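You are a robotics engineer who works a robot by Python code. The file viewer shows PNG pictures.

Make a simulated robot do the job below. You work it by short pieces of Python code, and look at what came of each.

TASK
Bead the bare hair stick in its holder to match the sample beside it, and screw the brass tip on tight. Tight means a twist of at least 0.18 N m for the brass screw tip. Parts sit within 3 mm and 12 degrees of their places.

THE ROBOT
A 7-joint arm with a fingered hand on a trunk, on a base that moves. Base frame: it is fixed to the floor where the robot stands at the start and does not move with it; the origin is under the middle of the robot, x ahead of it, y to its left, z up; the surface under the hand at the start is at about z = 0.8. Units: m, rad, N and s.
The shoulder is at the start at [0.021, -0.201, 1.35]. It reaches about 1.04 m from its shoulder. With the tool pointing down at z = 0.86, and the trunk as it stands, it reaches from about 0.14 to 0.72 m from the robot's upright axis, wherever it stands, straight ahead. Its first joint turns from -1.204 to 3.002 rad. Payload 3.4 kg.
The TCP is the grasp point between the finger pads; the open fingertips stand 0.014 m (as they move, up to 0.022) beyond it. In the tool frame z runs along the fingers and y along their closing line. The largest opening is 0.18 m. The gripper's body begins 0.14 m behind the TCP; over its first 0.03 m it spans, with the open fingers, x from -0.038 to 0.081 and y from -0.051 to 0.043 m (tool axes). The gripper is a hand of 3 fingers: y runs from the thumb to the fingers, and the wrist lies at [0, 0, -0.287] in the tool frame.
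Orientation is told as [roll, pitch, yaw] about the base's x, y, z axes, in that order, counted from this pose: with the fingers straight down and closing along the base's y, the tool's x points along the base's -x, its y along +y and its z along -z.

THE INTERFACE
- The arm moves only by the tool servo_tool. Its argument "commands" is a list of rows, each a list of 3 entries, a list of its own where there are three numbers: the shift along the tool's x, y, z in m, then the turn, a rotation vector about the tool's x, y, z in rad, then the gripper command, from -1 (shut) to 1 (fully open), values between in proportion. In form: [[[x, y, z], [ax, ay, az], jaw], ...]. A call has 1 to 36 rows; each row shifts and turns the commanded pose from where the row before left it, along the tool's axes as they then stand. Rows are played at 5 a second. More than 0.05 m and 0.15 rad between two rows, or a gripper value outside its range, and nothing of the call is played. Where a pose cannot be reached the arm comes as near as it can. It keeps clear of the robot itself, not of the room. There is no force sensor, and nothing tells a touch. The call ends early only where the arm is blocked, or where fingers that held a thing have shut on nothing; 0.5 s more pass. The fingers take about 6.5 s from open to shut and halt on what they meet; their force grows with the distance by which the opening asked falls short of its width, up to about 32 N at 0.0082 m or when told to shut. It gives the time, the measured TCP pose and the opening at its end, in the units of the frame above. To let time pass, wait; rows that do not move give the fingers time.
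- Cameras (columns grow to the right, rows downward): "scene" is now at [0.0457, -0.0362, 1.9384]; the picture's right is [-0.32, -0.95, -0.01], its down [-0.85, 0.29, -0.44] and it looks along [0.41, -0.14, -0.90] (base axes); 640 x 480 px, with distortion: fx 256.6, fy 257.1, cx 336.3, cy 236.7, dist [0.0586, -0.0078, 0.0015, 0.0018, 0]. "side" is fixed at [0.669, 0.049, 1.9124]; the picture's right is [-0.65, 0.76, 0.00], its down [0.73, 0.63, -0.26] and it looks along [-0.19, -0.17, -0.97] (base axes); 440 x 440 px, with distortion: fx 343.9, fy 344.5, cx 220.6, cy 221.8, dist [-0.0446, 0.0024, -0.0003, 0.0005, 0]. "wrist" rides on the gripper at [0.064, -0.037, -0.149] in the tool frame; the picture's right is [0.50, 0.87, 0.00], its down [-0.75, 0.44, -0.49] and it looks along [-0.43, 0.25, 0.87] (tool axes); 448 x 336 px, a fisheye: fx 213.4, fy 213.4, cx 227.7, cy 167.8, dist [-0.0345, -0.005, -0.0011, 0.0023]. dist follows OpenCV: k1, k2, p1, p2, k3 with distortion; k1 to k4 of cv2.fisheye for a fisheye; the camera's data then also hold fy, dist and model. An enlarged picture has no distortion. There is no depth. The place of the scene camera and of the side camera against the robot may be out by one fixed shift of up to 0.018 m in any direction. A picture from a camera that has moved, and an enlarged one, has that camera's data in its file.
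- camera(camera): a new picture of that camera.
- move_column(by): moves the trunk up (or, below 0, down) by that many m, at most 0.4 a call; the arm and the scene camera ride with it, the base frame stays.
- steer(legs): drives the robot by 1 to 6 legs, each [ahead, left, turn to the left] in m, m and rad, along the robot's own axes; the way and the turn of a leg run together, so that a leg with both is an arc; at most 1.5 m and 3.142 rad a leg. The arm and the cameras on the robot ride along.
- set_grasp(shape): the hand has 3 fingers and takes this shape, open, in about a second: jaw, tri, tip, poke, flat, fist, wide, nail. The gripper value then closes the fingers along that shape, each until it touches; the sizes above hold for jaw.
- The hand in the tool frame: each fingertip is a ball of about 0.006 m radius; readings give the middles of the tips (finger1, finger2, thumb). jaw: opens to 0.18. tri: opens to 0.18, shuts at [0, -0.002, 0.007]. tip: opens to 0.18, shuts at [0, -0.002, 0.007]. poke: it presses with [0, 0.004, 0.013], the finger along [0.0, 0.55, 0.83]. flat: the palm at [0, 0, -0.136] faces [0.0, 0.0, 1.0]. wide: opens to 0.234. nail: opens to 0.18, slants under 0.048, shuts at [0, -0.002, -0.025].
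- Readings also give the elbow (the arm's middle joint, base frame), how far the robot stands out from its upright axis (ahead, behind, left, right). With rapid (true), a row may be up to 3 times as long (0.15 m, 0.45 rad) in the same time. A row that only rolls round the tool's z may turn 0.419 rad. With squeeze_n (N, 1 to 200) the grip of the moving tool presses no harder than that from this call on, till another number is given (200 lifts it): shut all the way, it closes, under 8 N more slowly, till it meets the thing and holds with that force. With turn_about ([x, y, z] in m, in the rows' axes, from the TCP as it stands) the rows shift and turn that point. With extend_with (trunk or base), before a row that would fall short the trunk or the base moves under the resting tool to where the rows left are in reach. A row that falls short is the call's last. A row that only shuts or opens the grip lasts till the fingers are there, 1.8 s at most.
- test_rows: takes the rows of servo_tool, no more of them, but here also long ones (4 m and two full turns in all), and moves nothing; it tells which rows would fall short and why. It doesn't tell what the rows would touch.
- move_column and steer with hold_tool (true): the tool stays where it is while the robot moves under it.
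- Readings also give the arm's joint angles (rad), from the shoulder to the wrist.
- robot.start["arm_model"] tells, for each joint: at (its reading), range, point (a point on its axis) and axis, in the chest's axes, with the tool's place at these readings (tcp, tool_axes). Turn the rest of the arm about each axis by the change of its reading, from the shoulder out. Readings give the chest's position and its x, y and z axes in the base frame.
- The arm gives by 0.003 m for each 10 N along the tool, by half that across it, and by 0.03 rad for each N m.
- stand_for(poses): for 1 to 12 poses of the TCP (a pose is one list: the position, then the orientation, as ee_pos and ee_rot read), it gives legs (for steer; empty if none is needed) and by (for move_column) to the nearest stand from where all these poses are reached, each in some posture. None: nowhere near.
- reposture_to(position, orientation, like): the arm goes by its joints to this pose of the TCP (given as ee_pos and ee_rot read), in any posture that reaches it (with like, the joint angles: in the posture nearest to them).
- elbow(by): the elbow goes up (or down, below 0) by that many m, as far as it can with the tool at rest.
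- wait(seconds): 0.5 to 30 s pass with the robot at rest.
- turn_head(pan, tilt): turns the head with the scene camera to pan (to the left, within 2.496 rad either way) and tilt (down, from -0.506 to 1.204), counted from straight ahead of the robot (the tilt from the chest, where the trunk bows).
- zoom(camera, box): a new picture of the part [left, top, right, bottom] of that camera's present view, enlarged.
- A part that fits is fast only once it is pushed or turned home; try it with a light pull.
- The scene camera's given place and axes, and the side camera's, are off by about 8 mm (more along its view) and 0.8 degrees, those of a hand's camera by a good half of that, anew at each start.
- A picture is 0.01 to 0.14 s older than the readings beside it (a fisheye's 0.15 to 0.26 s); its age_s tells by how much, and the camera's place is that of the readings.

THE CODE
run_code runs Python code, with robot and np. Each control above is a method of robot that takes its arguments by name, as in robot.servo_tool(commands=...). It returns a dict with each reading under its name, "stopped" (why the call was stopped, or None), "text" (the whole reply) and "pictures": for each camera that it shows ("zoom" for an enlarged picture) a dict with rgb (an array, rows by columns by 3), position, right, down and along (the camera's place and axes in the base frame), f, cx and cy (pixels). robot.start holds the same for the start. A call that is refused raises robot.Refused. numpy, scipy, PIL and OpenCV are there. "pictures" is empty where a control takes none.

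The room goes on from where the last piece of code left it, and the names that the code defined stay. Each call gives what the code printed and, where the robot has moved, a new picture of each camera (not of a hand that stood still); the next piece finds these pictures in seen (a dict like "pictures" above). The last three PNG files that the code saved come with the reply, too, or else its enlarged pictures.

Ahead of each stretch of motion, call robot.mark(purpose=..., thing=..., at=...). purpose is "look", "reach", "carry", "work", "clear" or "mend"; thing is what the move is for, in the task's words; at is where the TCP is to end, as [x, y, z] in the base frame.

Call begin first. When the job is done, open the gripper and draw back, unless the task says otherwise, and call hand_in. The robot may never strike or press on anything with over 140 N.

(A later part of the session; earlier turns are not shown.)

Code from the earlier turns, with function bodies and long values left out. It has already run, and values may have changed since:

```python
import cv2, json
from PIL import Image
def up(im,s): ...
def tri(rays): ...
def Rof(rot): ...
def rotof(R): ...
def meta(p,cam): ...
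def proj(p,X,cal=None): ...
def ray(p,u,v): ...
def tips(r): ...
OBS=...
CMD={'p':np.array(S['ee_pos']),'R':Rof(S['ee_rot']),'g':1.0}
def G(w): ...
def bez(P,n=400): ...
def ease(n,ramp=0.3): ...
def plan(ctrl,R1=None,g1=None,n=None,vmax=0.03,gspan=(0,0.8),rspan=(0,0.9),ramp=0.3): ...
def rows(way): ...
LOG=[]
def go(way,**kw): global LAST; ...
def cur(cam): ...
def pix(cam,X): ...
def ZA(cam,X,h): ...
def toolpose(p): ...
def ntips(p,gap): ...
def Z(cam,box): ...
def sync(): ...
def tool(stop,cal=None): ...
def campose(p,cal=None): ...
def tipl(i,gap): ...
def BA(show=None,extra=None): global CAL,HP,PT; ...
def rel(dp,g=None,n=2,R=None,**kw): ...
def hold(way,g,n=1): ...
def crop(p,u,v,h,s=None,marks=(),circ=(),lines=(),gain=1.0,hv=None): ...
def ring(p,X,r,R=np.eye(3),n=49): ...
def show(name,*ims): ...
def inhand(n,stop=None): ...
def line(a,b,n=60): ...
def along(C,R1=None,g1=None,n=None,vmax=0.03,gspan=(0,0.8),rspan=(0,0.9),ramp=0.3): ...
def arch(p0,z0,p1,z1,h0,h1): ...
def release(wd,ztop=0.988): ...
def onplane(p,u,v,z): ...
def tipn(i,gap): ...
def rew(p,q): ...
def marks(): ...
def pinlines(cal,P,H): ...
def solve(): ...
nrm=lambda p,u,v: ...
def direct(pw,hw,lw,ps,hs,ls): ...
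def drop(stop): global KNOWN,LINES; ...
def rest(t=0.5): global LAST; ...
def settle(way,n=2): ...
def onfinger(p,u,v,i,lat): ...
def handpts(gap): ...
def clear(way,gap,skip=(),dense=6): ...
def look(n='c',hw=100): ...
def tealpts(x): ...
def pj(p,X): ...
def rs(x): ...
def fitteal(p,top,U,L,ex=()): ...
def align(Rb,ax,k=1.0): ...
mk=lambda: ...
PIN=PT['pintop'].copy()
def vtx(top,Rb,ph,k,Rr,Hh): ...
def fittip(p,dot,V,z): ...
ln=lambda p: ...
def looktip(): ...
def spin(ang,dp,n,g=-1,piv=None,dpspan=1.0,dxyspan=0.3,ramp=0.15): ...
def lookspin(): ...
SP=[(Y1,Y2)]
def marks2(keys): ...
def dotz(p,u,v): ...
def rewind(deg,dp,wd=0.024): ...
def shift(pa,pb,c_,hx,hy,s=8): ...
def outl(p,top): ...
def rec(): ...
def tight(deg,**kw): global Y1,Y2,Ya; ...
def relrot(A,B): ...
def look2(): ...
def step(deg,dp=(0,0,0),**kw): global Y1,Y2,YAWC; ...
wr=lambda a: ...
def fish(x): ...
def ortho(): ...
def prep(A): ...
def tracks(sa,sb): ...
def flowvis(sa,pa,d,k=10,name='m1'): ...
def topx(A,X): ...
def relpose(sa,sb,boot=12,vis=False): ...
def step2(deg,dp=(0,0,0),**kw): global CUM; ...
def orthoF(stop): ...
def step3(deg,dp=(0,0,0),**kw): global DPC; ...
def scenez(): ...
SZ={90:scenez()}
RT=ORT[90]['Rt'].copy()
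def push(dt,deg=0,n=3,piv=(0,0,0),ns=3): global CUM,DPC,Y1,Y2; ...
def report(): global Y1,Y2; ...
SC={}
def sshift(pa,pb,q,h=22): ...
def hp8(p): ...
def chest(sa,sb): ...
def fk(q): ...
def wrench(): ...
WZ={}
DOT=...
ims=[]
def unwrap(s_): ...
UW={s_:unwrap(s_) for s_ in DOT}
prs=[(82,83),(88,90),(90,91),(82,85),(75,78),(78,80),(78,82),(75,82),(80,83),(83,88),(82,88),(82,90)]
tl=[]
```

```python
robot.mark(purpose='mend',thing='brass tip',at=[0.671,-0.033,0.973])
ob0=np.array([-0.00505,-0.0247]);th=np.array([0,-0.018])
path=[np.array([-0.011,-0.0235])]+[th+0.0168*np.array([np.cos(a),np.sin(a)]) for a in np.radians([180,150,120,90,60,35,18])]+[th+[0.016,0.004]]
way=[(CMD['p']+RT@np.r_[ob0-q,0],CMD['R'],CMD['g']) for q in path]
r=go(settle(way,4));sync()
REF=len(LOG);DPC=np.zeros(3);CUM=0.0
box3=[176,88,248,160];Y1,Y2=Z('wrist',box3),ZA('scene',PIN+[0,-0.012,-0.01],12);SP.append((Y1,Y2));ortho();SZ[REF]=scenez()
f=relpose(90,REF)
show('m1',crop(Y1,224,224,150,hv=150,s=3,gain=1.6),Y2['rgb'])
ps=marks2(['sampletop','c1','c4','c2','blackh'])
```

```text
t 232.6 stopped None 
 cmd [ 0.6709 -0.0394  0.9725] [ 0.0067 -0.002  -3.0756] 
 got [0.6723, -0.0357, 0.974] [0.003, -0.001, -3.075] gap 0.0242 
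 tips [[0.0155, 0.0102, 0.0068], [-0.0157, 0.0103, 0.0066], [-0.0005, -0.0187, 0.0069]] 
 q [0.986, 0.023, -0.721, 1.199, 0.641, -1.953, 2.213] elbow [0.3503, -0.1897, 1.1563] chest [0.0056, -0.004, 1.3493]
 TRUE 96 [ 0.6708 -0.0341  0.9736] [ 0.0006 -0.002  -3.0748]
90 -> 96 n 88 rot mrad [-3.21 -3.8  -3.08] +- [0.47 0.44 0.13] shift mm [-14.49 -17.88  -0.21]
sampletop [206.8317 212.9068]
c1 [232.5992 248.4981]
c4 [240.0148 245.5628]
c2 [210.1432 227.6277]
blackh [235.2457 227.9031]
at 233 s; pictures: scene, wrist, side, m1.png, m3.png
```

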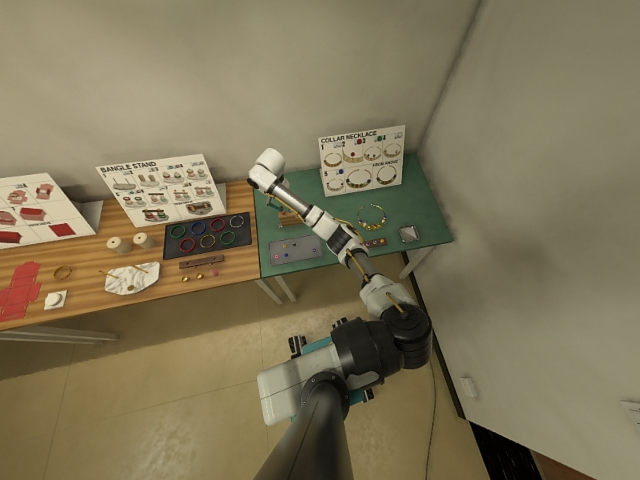

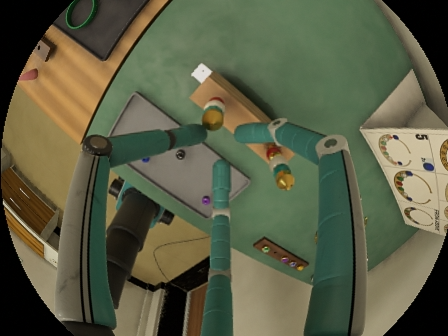

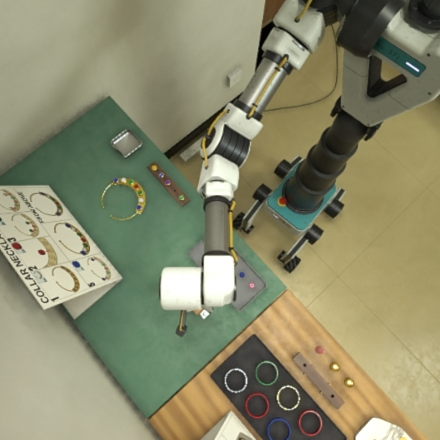

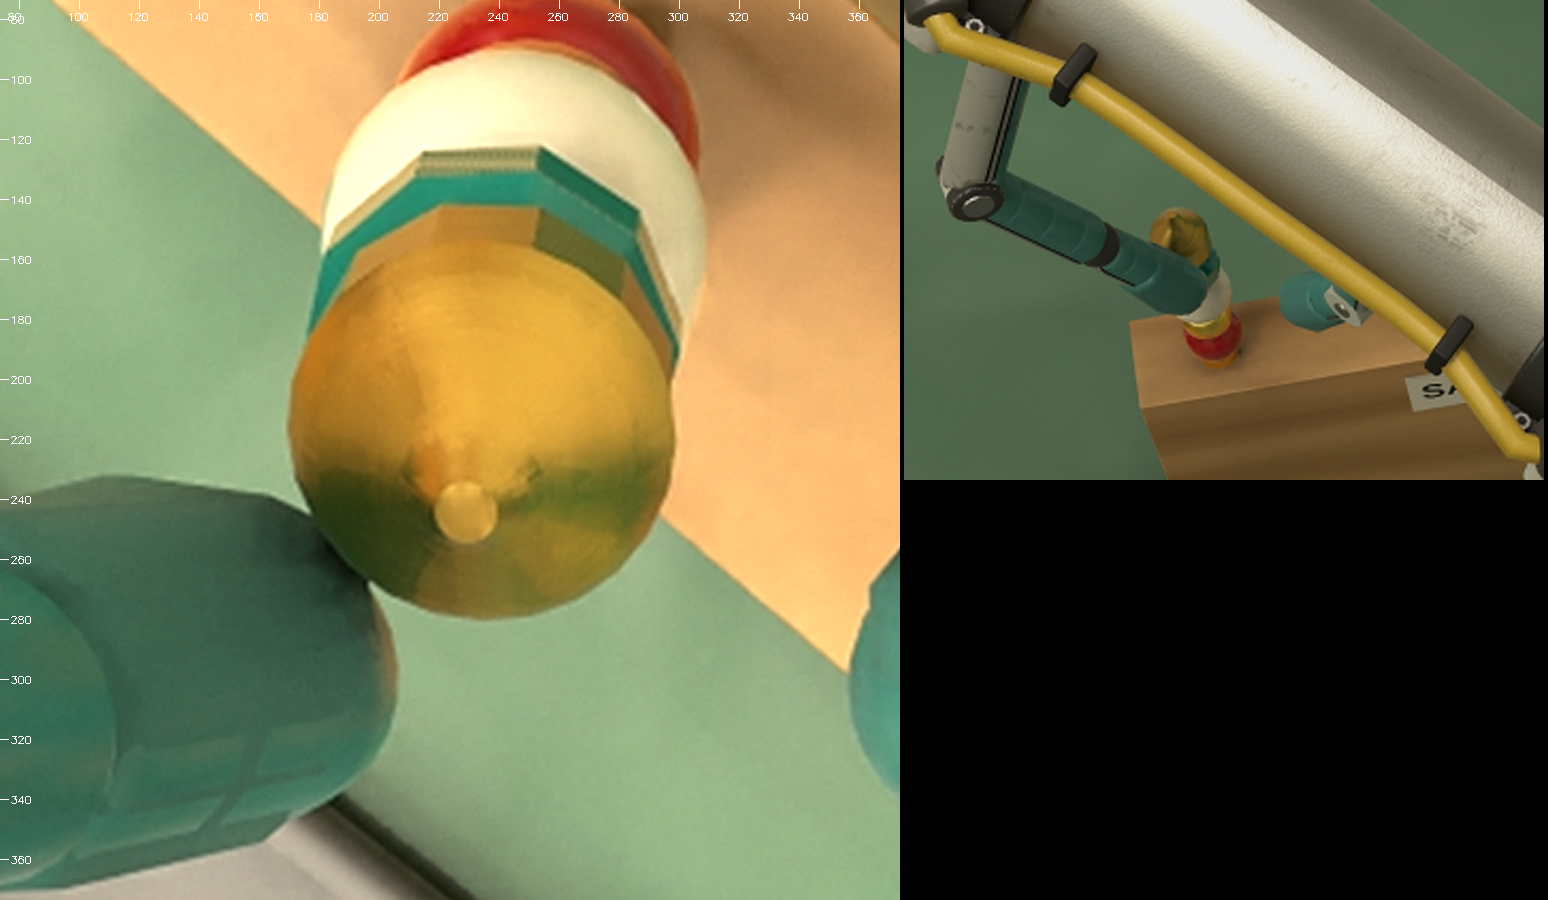

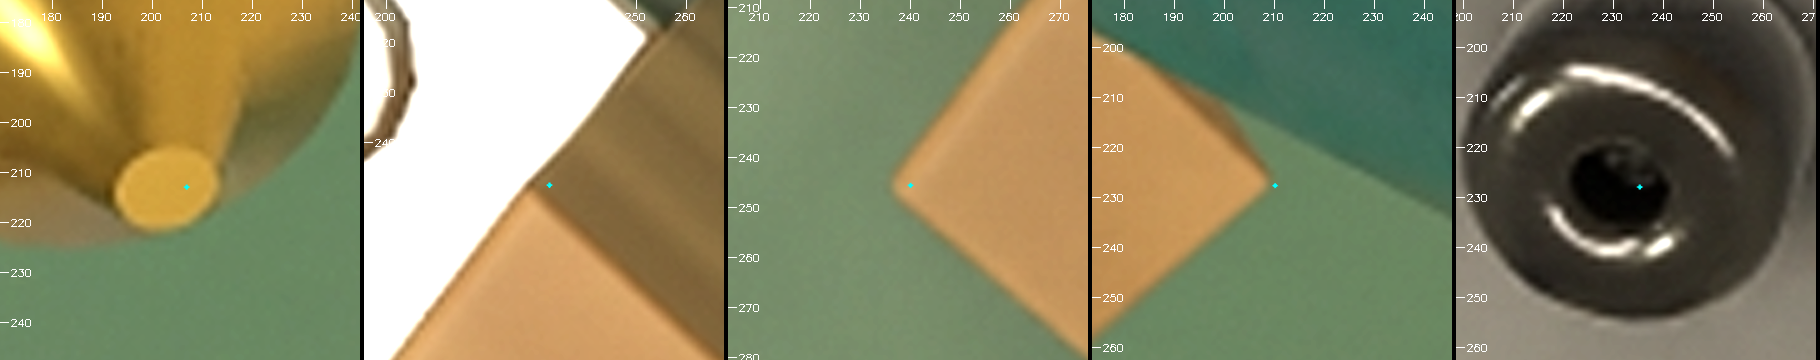

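```python
for k,p,q in zip(['sampletop','c1','c4','c2','blackh'],ps,[(202.7,213),(228.3,248.5),(236,245.5),(209.5,226.7),(231.2,227.5)]):
    OBS[k].append((p,float(q[0]),float(q[1]),1.5))
solve();o,R,_=tool(len(LOG));print(o,rotof(R))
d1=onplane(Y1,229.2,244.3,0.9795);print('dot',d1)
c=np.r_[d1[:2],0.966];print('in tool',R.T@(c-o))
oc,_=campose(Y1);cir=[]
for t in ([0,-0.018,0.007],[0.0156,0.009,0.007]):
    X=o+R@np.array(t);q=proj(Y1,X);cir.append((q[0],q[1],Y1['f']*0.006/np.linalg.norm(X-oc)));print(X,q)
ring=[proj(Y1,np.r_[d1[:2]+0.0079*np.array([np.cos(a),np.sin(a)]),0.9695]) for a in np.linspace(0,6.29,60)]
show('m1',crop(Y1,240,250,200,hv=140,s=3,gain=1.6,circ=cir,marks=[proj(Y1,c)],lines=[ring]))
ortho()
```

```text
cost 141.1344378274468 896
wrist [ 0.0052  0.0047  0.0074 -0.0016 -0.0007  0.0014]
('t', 96) [ 0.0002 -0.0005 -0.0002 -0.0005 -0.0001 -0.0003]
pintop [ 0.6857 -0.0185  0.9662] [(-1.4, -0.8), (0.1, 0.2), (0.1, 0.0), (-0.3, 0.2), (0.5, -0.7), (-0.5, 0.3)]
lines [-0.1  0.  -0.8 -0.4  0.4  0.  -0.8 -0.4 -0.1  0.7  0.2  0.5 -0.2 -0.1  0.3  0.7 -0.2 -0.4  0.5  0.6 -0.6 -0.1 -0.2]
[ 0.671  -0.0346  0.9733] [ 0.0011 -0.002  -3.0751]
dot [ 0.6853 -0.0181  0.9795]
in tool [ 0.0154 -0.0155  0.0073]
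[ 0.6698 -0.0166  0.9663] [164.7428 301.4125]
[ 0.6872 -0.0425  0.9663] [401.6935 300.9834]
at 233 s; pictures: m1.png
```

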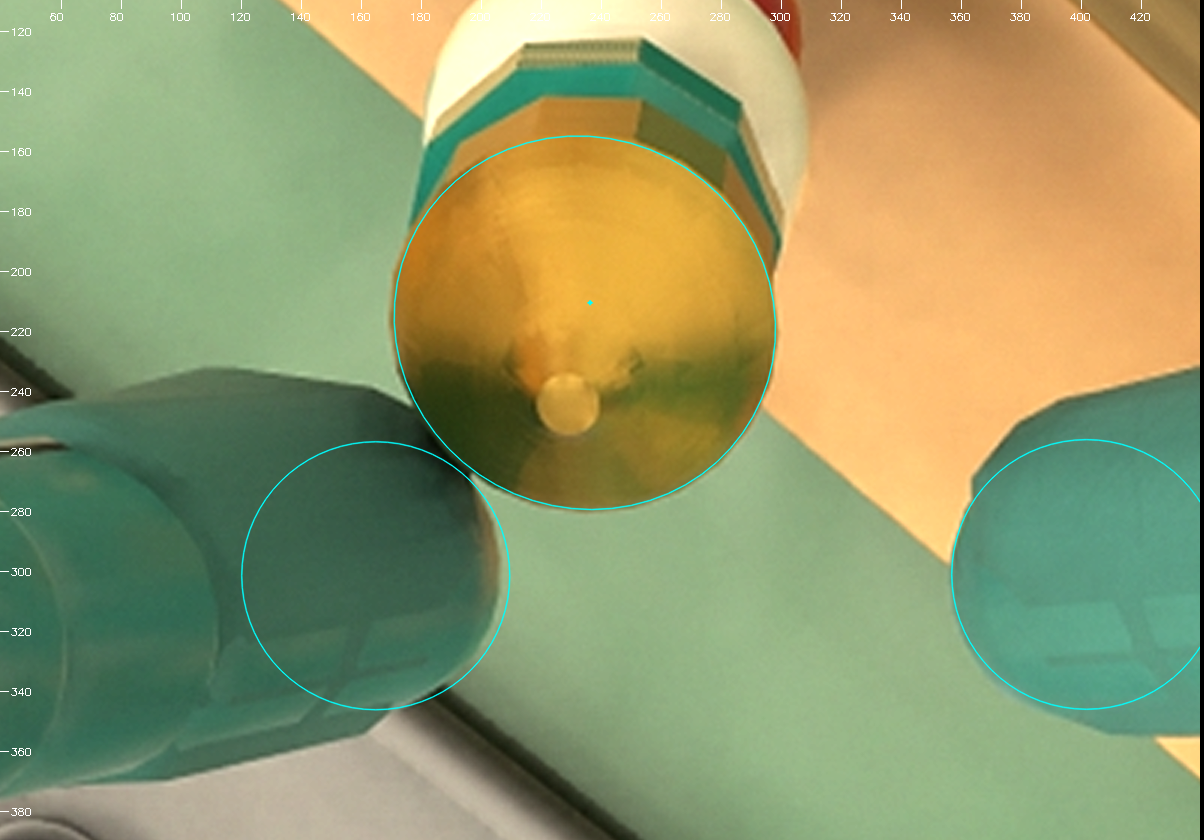

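```python
robot.mark(purpose='work',thing='brass tip',at=[0.679,-0.032,0.973])
def pushto(pts,ns=4):
    global DPC
    way=[(CMD['p']+CMD['R']@np.array(q),CMD['R'],CMD['g']) for q in pts];DPC=DPC+way[-1][0]-CMD['p']
    r=go(settle(way,ns));sync();report();wrench()
def wrench():
    s_=len(LOG);f=relpose(REF,s_,boot=3);c=chest(REF,s_);d=f[3:]-DPC-c[:3]
    F=CMD['R'].T@d/np.array([0.00015,0.00015,0.0003]);print('force on hand, tool N',np.round(F,1),'arm rot mrad',np.round((f[:3]-c[3:]+[0,0,np.radians(CUM)])*1000,2));return F
pushto([[0.0015,-0.0022,0.0004]]+[[x,-0.0022,0.0004] for x in (0.0045,0.008,0.0115,0.015,0.0175)])
```

```text
t 235.0 stopped None 
 cmd [ 0.6881 -0.0307  0.9731] [ 0.0006 -0.002  -3.0748] 
 got [0.6896, -0.0297, 0.9743] [-0.001, 0.0, -3.071] gap 0.0245 
 tips [[0.0155, 0.0102, 0.0068], [-0.0157, 0.0103, 0.0066], [-0.0003, -0.0197, 0.0079]] 
 q [1.035, -0.005, -0.731, 1.089, 0.648, -1.902, 2.18] elbow [0.3648, -0.1767, 1.1703] chest [0.0064, -0.0015, 1.348]
 TRUE 97 [ 0.689  -0.0281  0.9735] [-0.0024 -0.0001 -3.0711]
96 -> 97 n 91 rot mrad [ 2.85 -0.93  2.93] +- [0.04 0.13 0.08] shift mm [17.84  6.58  0.29]
deflection world mm [0.53 3.22 0.73] tool [ 0.75 -3.17 -0.72] yaw mrad 2.93
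96 -> 97 n 91 rot mrad [ 2.85 -0.93  2.93] +- [0.04 0.16 0.03] shift mm [17.84  6.58  0.29]
trunk 96 97 n 215 shift at TCP mm [ 0.25  1.3  -0.21] rot mrad [-1.    0.02  0.44] med res 0.45
force on hand, tool N [  2.7 -12.7  -3.1] arm rot mrad [ 3.85 -0.94  2.48]
at 235 s; pictures: scene, wrist, side, m1.png, m2.png
```

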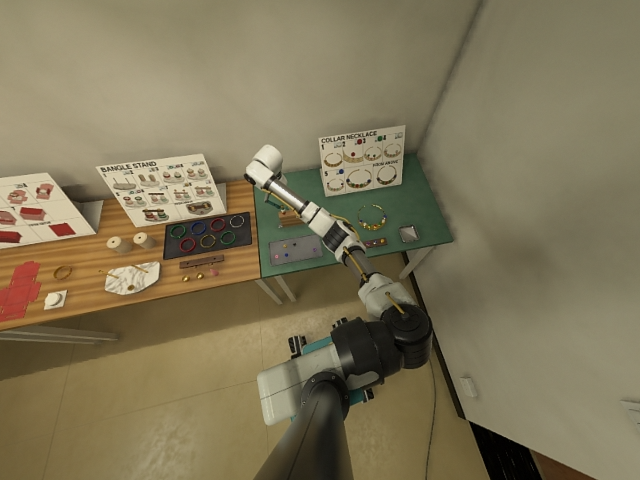

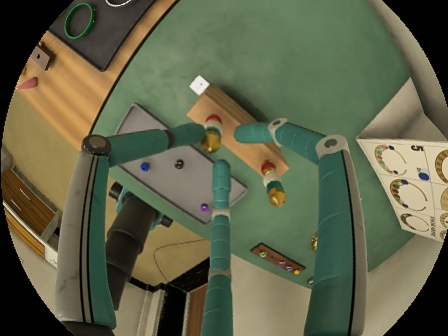

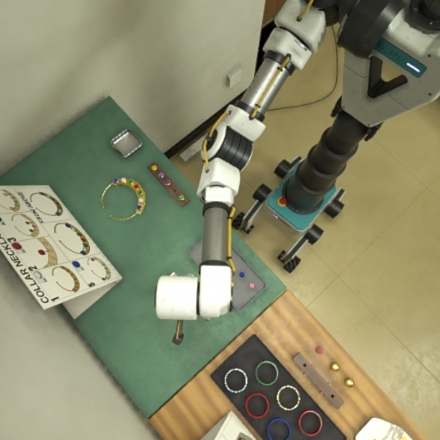

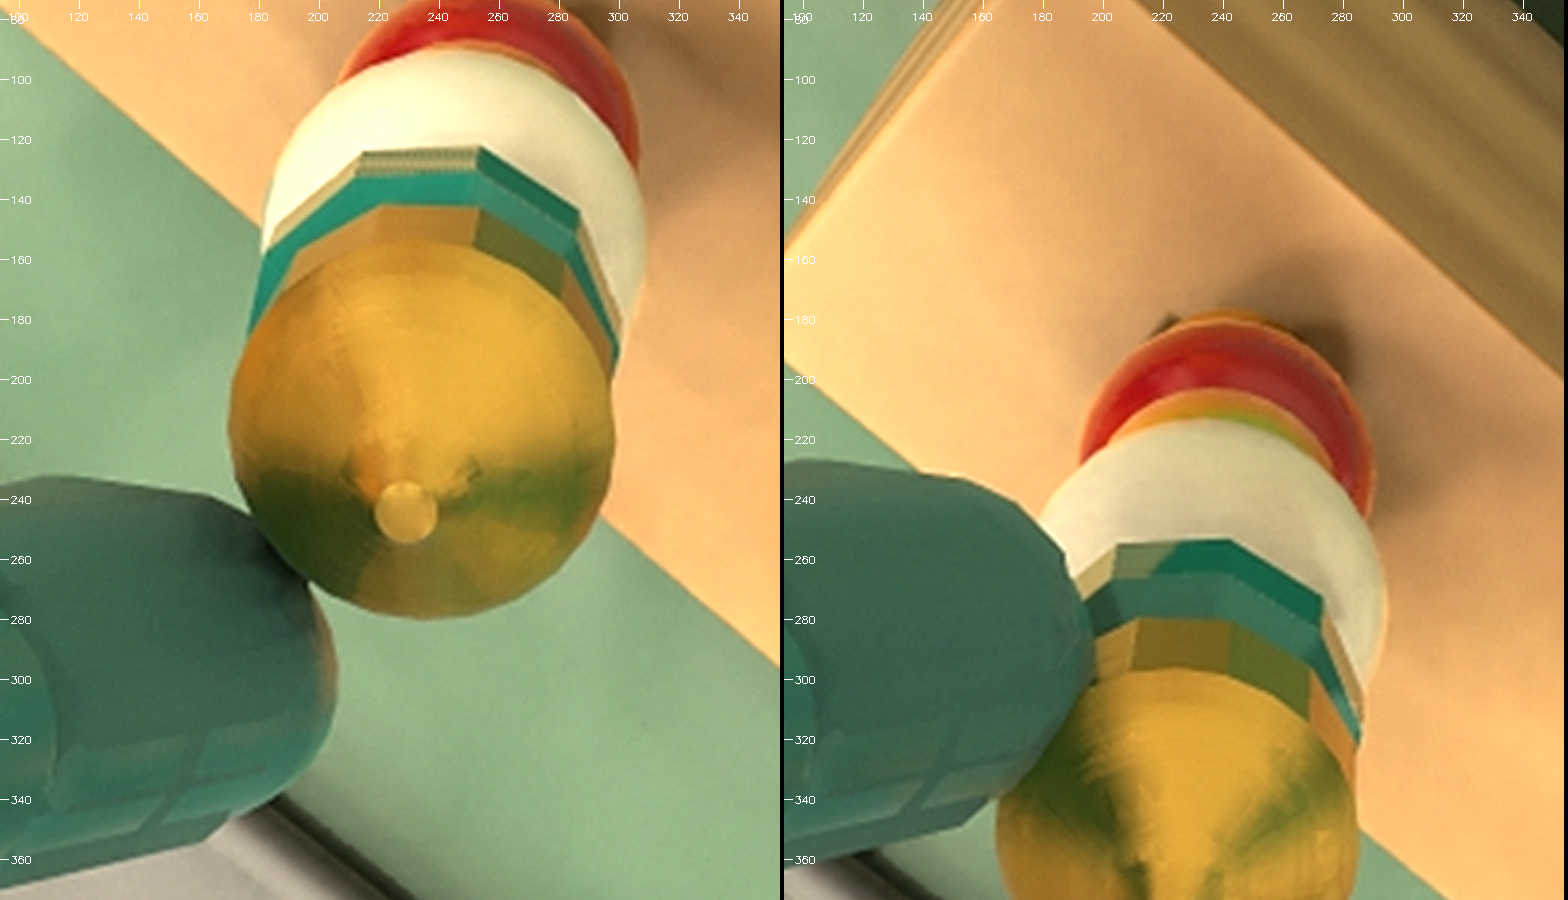

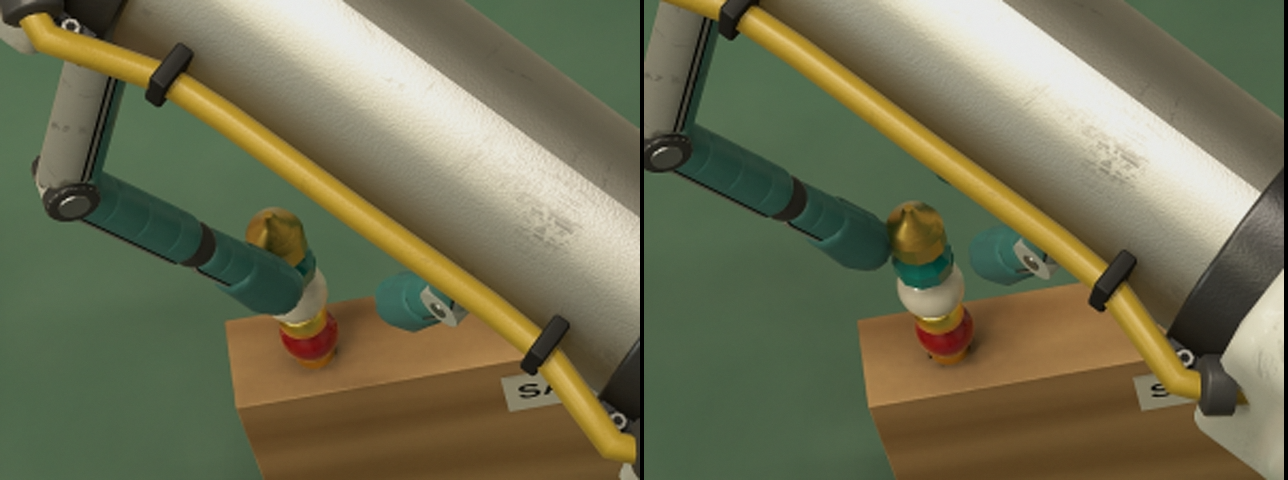

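```python
box3=[170,100,242,172];Y1=Z('wrist',box3)
robot.mark(purpose='work',thing='brass tip',at=[0.689,-0.030,0.973])
pushto([[0.0002,y,0.0003] for y in (0.004,0.008,0.0115,0.0135)],ns=4)
```

```text
t 236.8 stopped None 
 cmd [ 0.6902 -0.0415  0.9732] [-0.0024 -0.0001 -3.0711] 
 got [0.692, -0.0334, 0.9736] [-0.007, 0.001, -3.066] gap 0.0263 
 tips [[0.0155, 0.0102, 0.0068], [-0.0157, 0.0103, 0.0066], [0.0006, -0.0235, 0.0082]] 
 q [1.037, 0.019, -0.744, 1.1, 0.677, -1.894, 2.176] elbow [0.3628, -0.1854, 1.1711] chest [0.0056, 0.0027, 1.3487]
 TRUE 98 [ 0.6902 -0.0323  0.9725] [-0.0084  0.001  -3.0672]
96 -> 98 n 86 rot mrad [ 8.57 -1.67  7.29] +- [0.19 0.13 0.1 ] shift mm [19.39  1.61  0.11]
deflection world mm [ 0.93 11.7   0.88] tool [  1.8  -11.6   -0.78] yaw mrad 7.29
96 -> 98 n 86 rot mrad [ 8.57 -1.67  7.29] +- [0.04 0.09 0.14] shift mm [19.39  1.61  0.11]
trunk 96 98 n 217 shift at TCP mm [ 0.14  3.93 -0.14] rot mrad [-2.96  0.5   1.27] med res 1.25
force on hand, tool N [  9.1 -51.3  -3.2] arm rot mrad [11.53 -2.16  6.02]
at 237 s; pictures: scene, wrist, side, m1.png, m2.png
```

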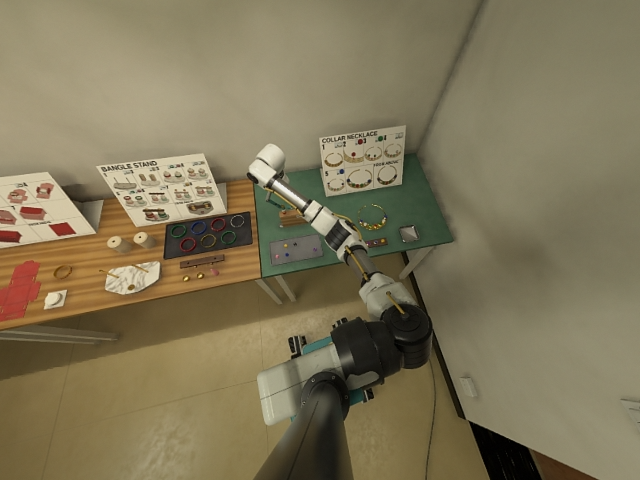

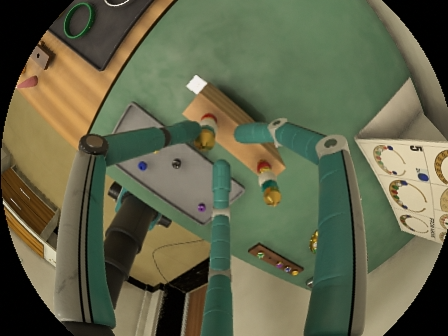

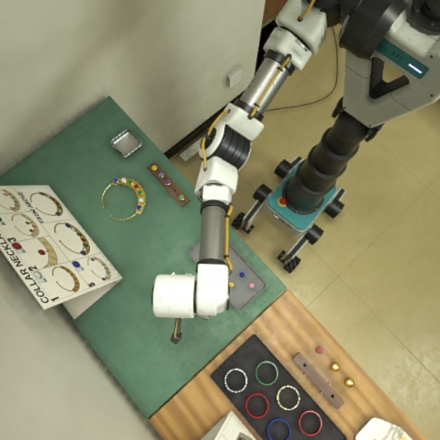

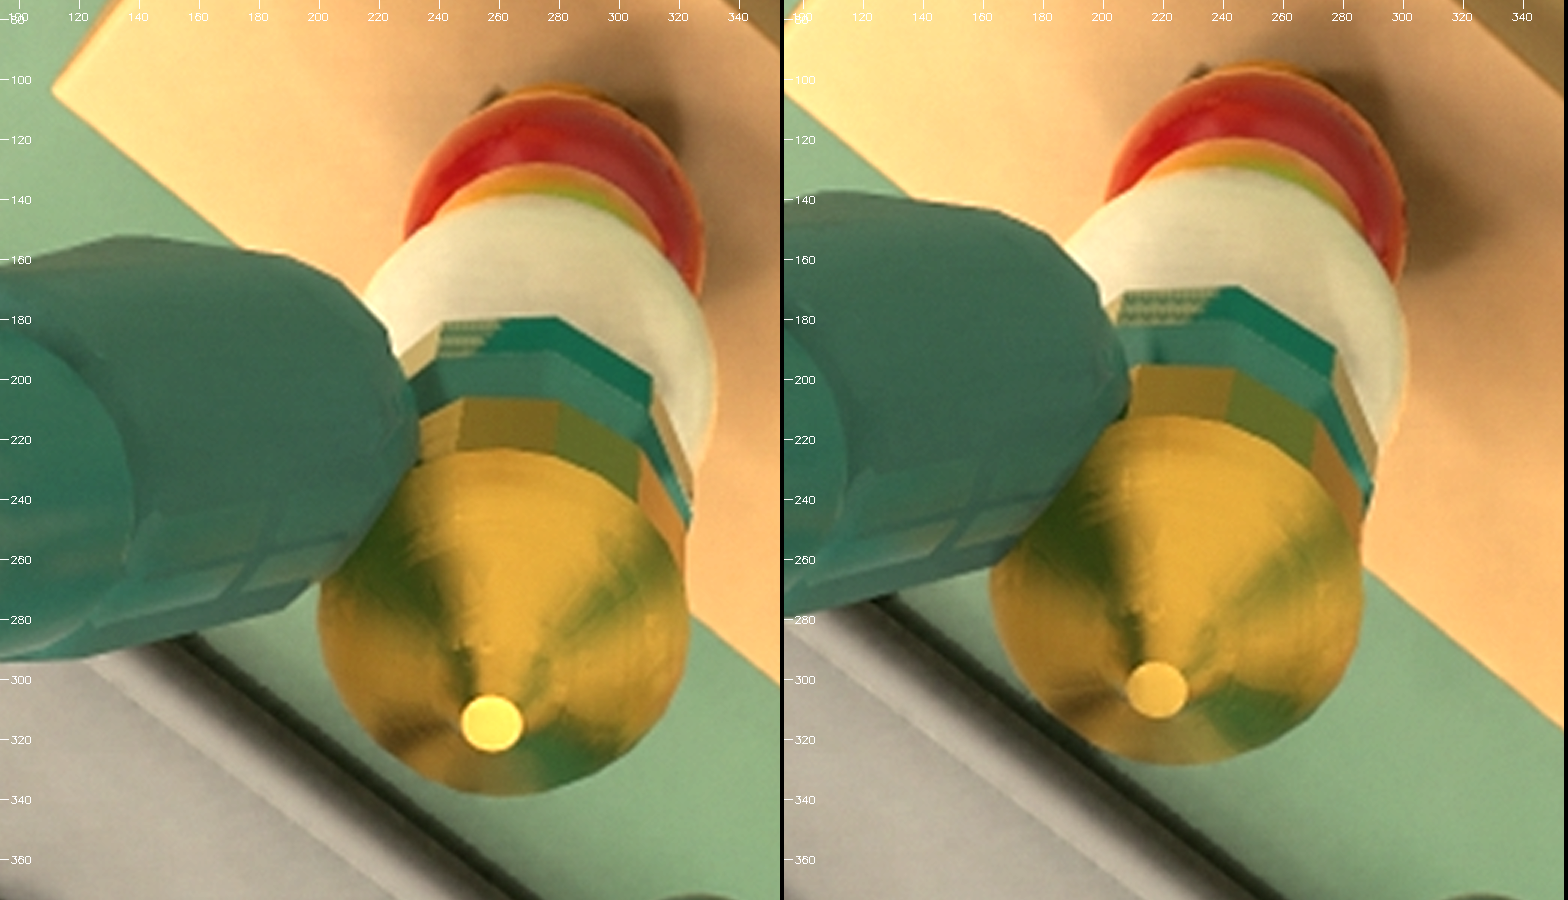

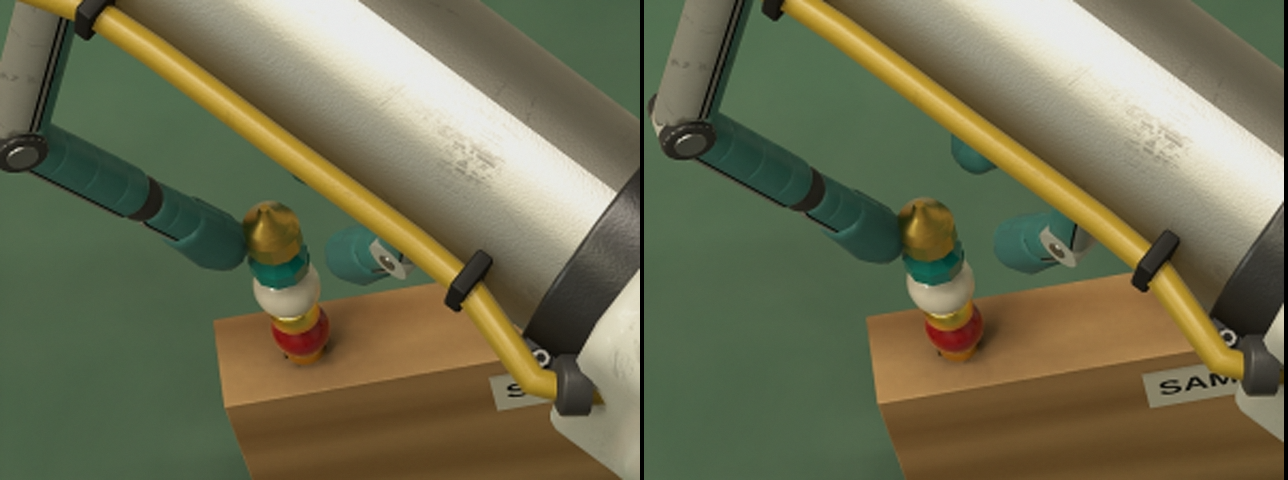

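```python
robot.mark(purpose='work',thing='brass tip',at=[0.708,-0.046,0.973])
box3=[150,100,242,192];Y1=Z('wrist',box3)
pushto([[0,0,0],[0.018,0.003,0]],ns=5)
show('m1',Y1['rgb'],Z('wrist',[150,115,210,175])['rgb'])
```

```text
t 238.3 stopped None 
 cmd [ 0.7084 -0.0339  0.9725] [-0.0084  0.001  -3.0672] 
 got [0.7091, -0.0469, 0.9722] [0.001, 0.0, -3.076] gap 0.025 
 tips [[0.0161, 0.0089, 0.0067], [-0.0157, 0.0103, 0.0066], [0.0, -0.0174, 0.0065]] 
 q [1.087, 0.0, -0.757, 0.976, 0.677, -1.843, 2.135] elbow [0.3716, -0.18, 1.1906] chest [0.0061, -0.0032, 1.348]
 TRUE 99 [ 0.7082 -0.045   0.9706] [-0.0001 -0.0006 -3.0734]
96 -> 99 n 52 rot mrad [ 0.6  -0.76  1.44] +- [0.43 0.39 0.55] shift mm [ 38.22 -11.23  -2.7 ]
deflection world mm [ 1.58  0.52 -1.92] tool [ 1.61 -0.41  1.92] yaw mrad 1.44
96 -> 99 n 52 rot mrad [ 0.6  -0.76  1.44] +- [0.12 0.22 0.25] shift mm [ 38.22 -11.23  -2.7 ]
trunk 96 99 n 213 shift at TCP mm [ 0.22  0.15 -0.24] rot mrad [0.02 0.12 0.  ] med res 0.12
force on hand, tool N [ 9.2 -1.8  5.6] arm rot mrad [ 0.58 -0.88  1.43]
at 238 s; pictures: scene, wrist, side, m2.png, m1.png
```

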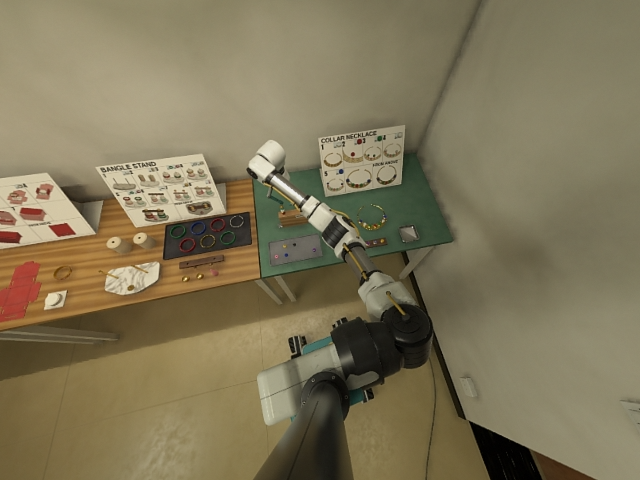

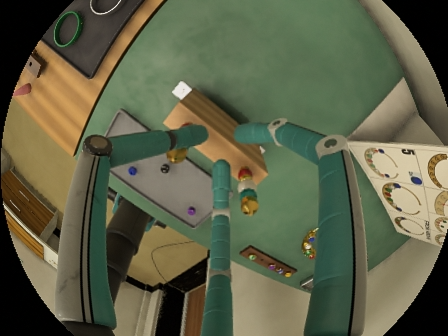

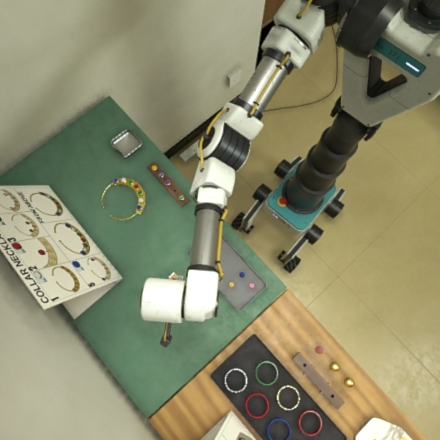

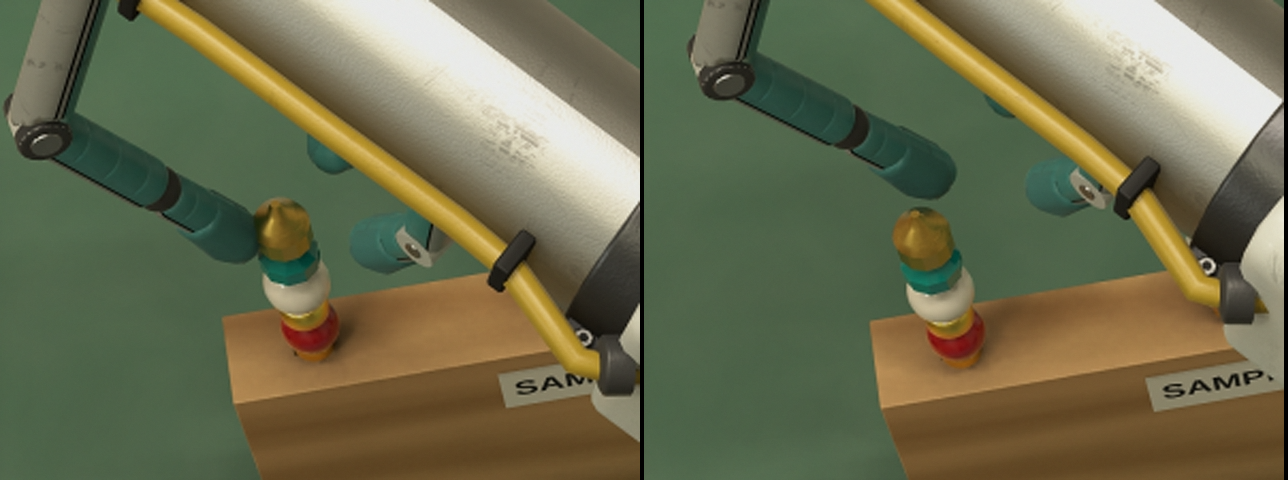

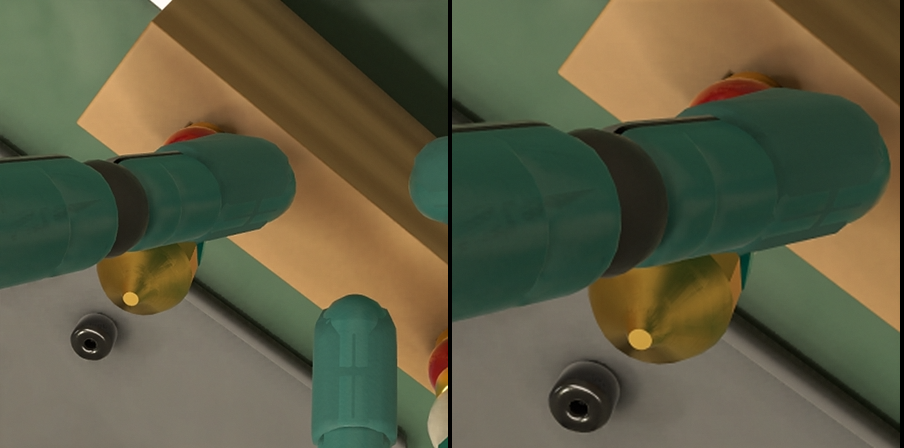

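```python
for a_,b_ in SP: SC[b_['stop']]=b_
ims=[]
for s_ in (75,78,80,82,85,88,90,91,93,95,98,99):
    p=SC[s_];q=proj(dict(p,stop=None),[0.6857,-0.0185,0.964]);im=crop(p,q[0]+2,q[1]+4,42,hv=52,s=4,gain=1.6);cv2.putText(im,str(s_),(30,60),0,1,(255,0,0),2);ims.append(im)
Image.fromarray(np.vstack([np.hstack(ims[i:i+4]) for i in (0,4,8)])).save('m1.png')
```

```text
at 238 s; pictures: m1.png
```

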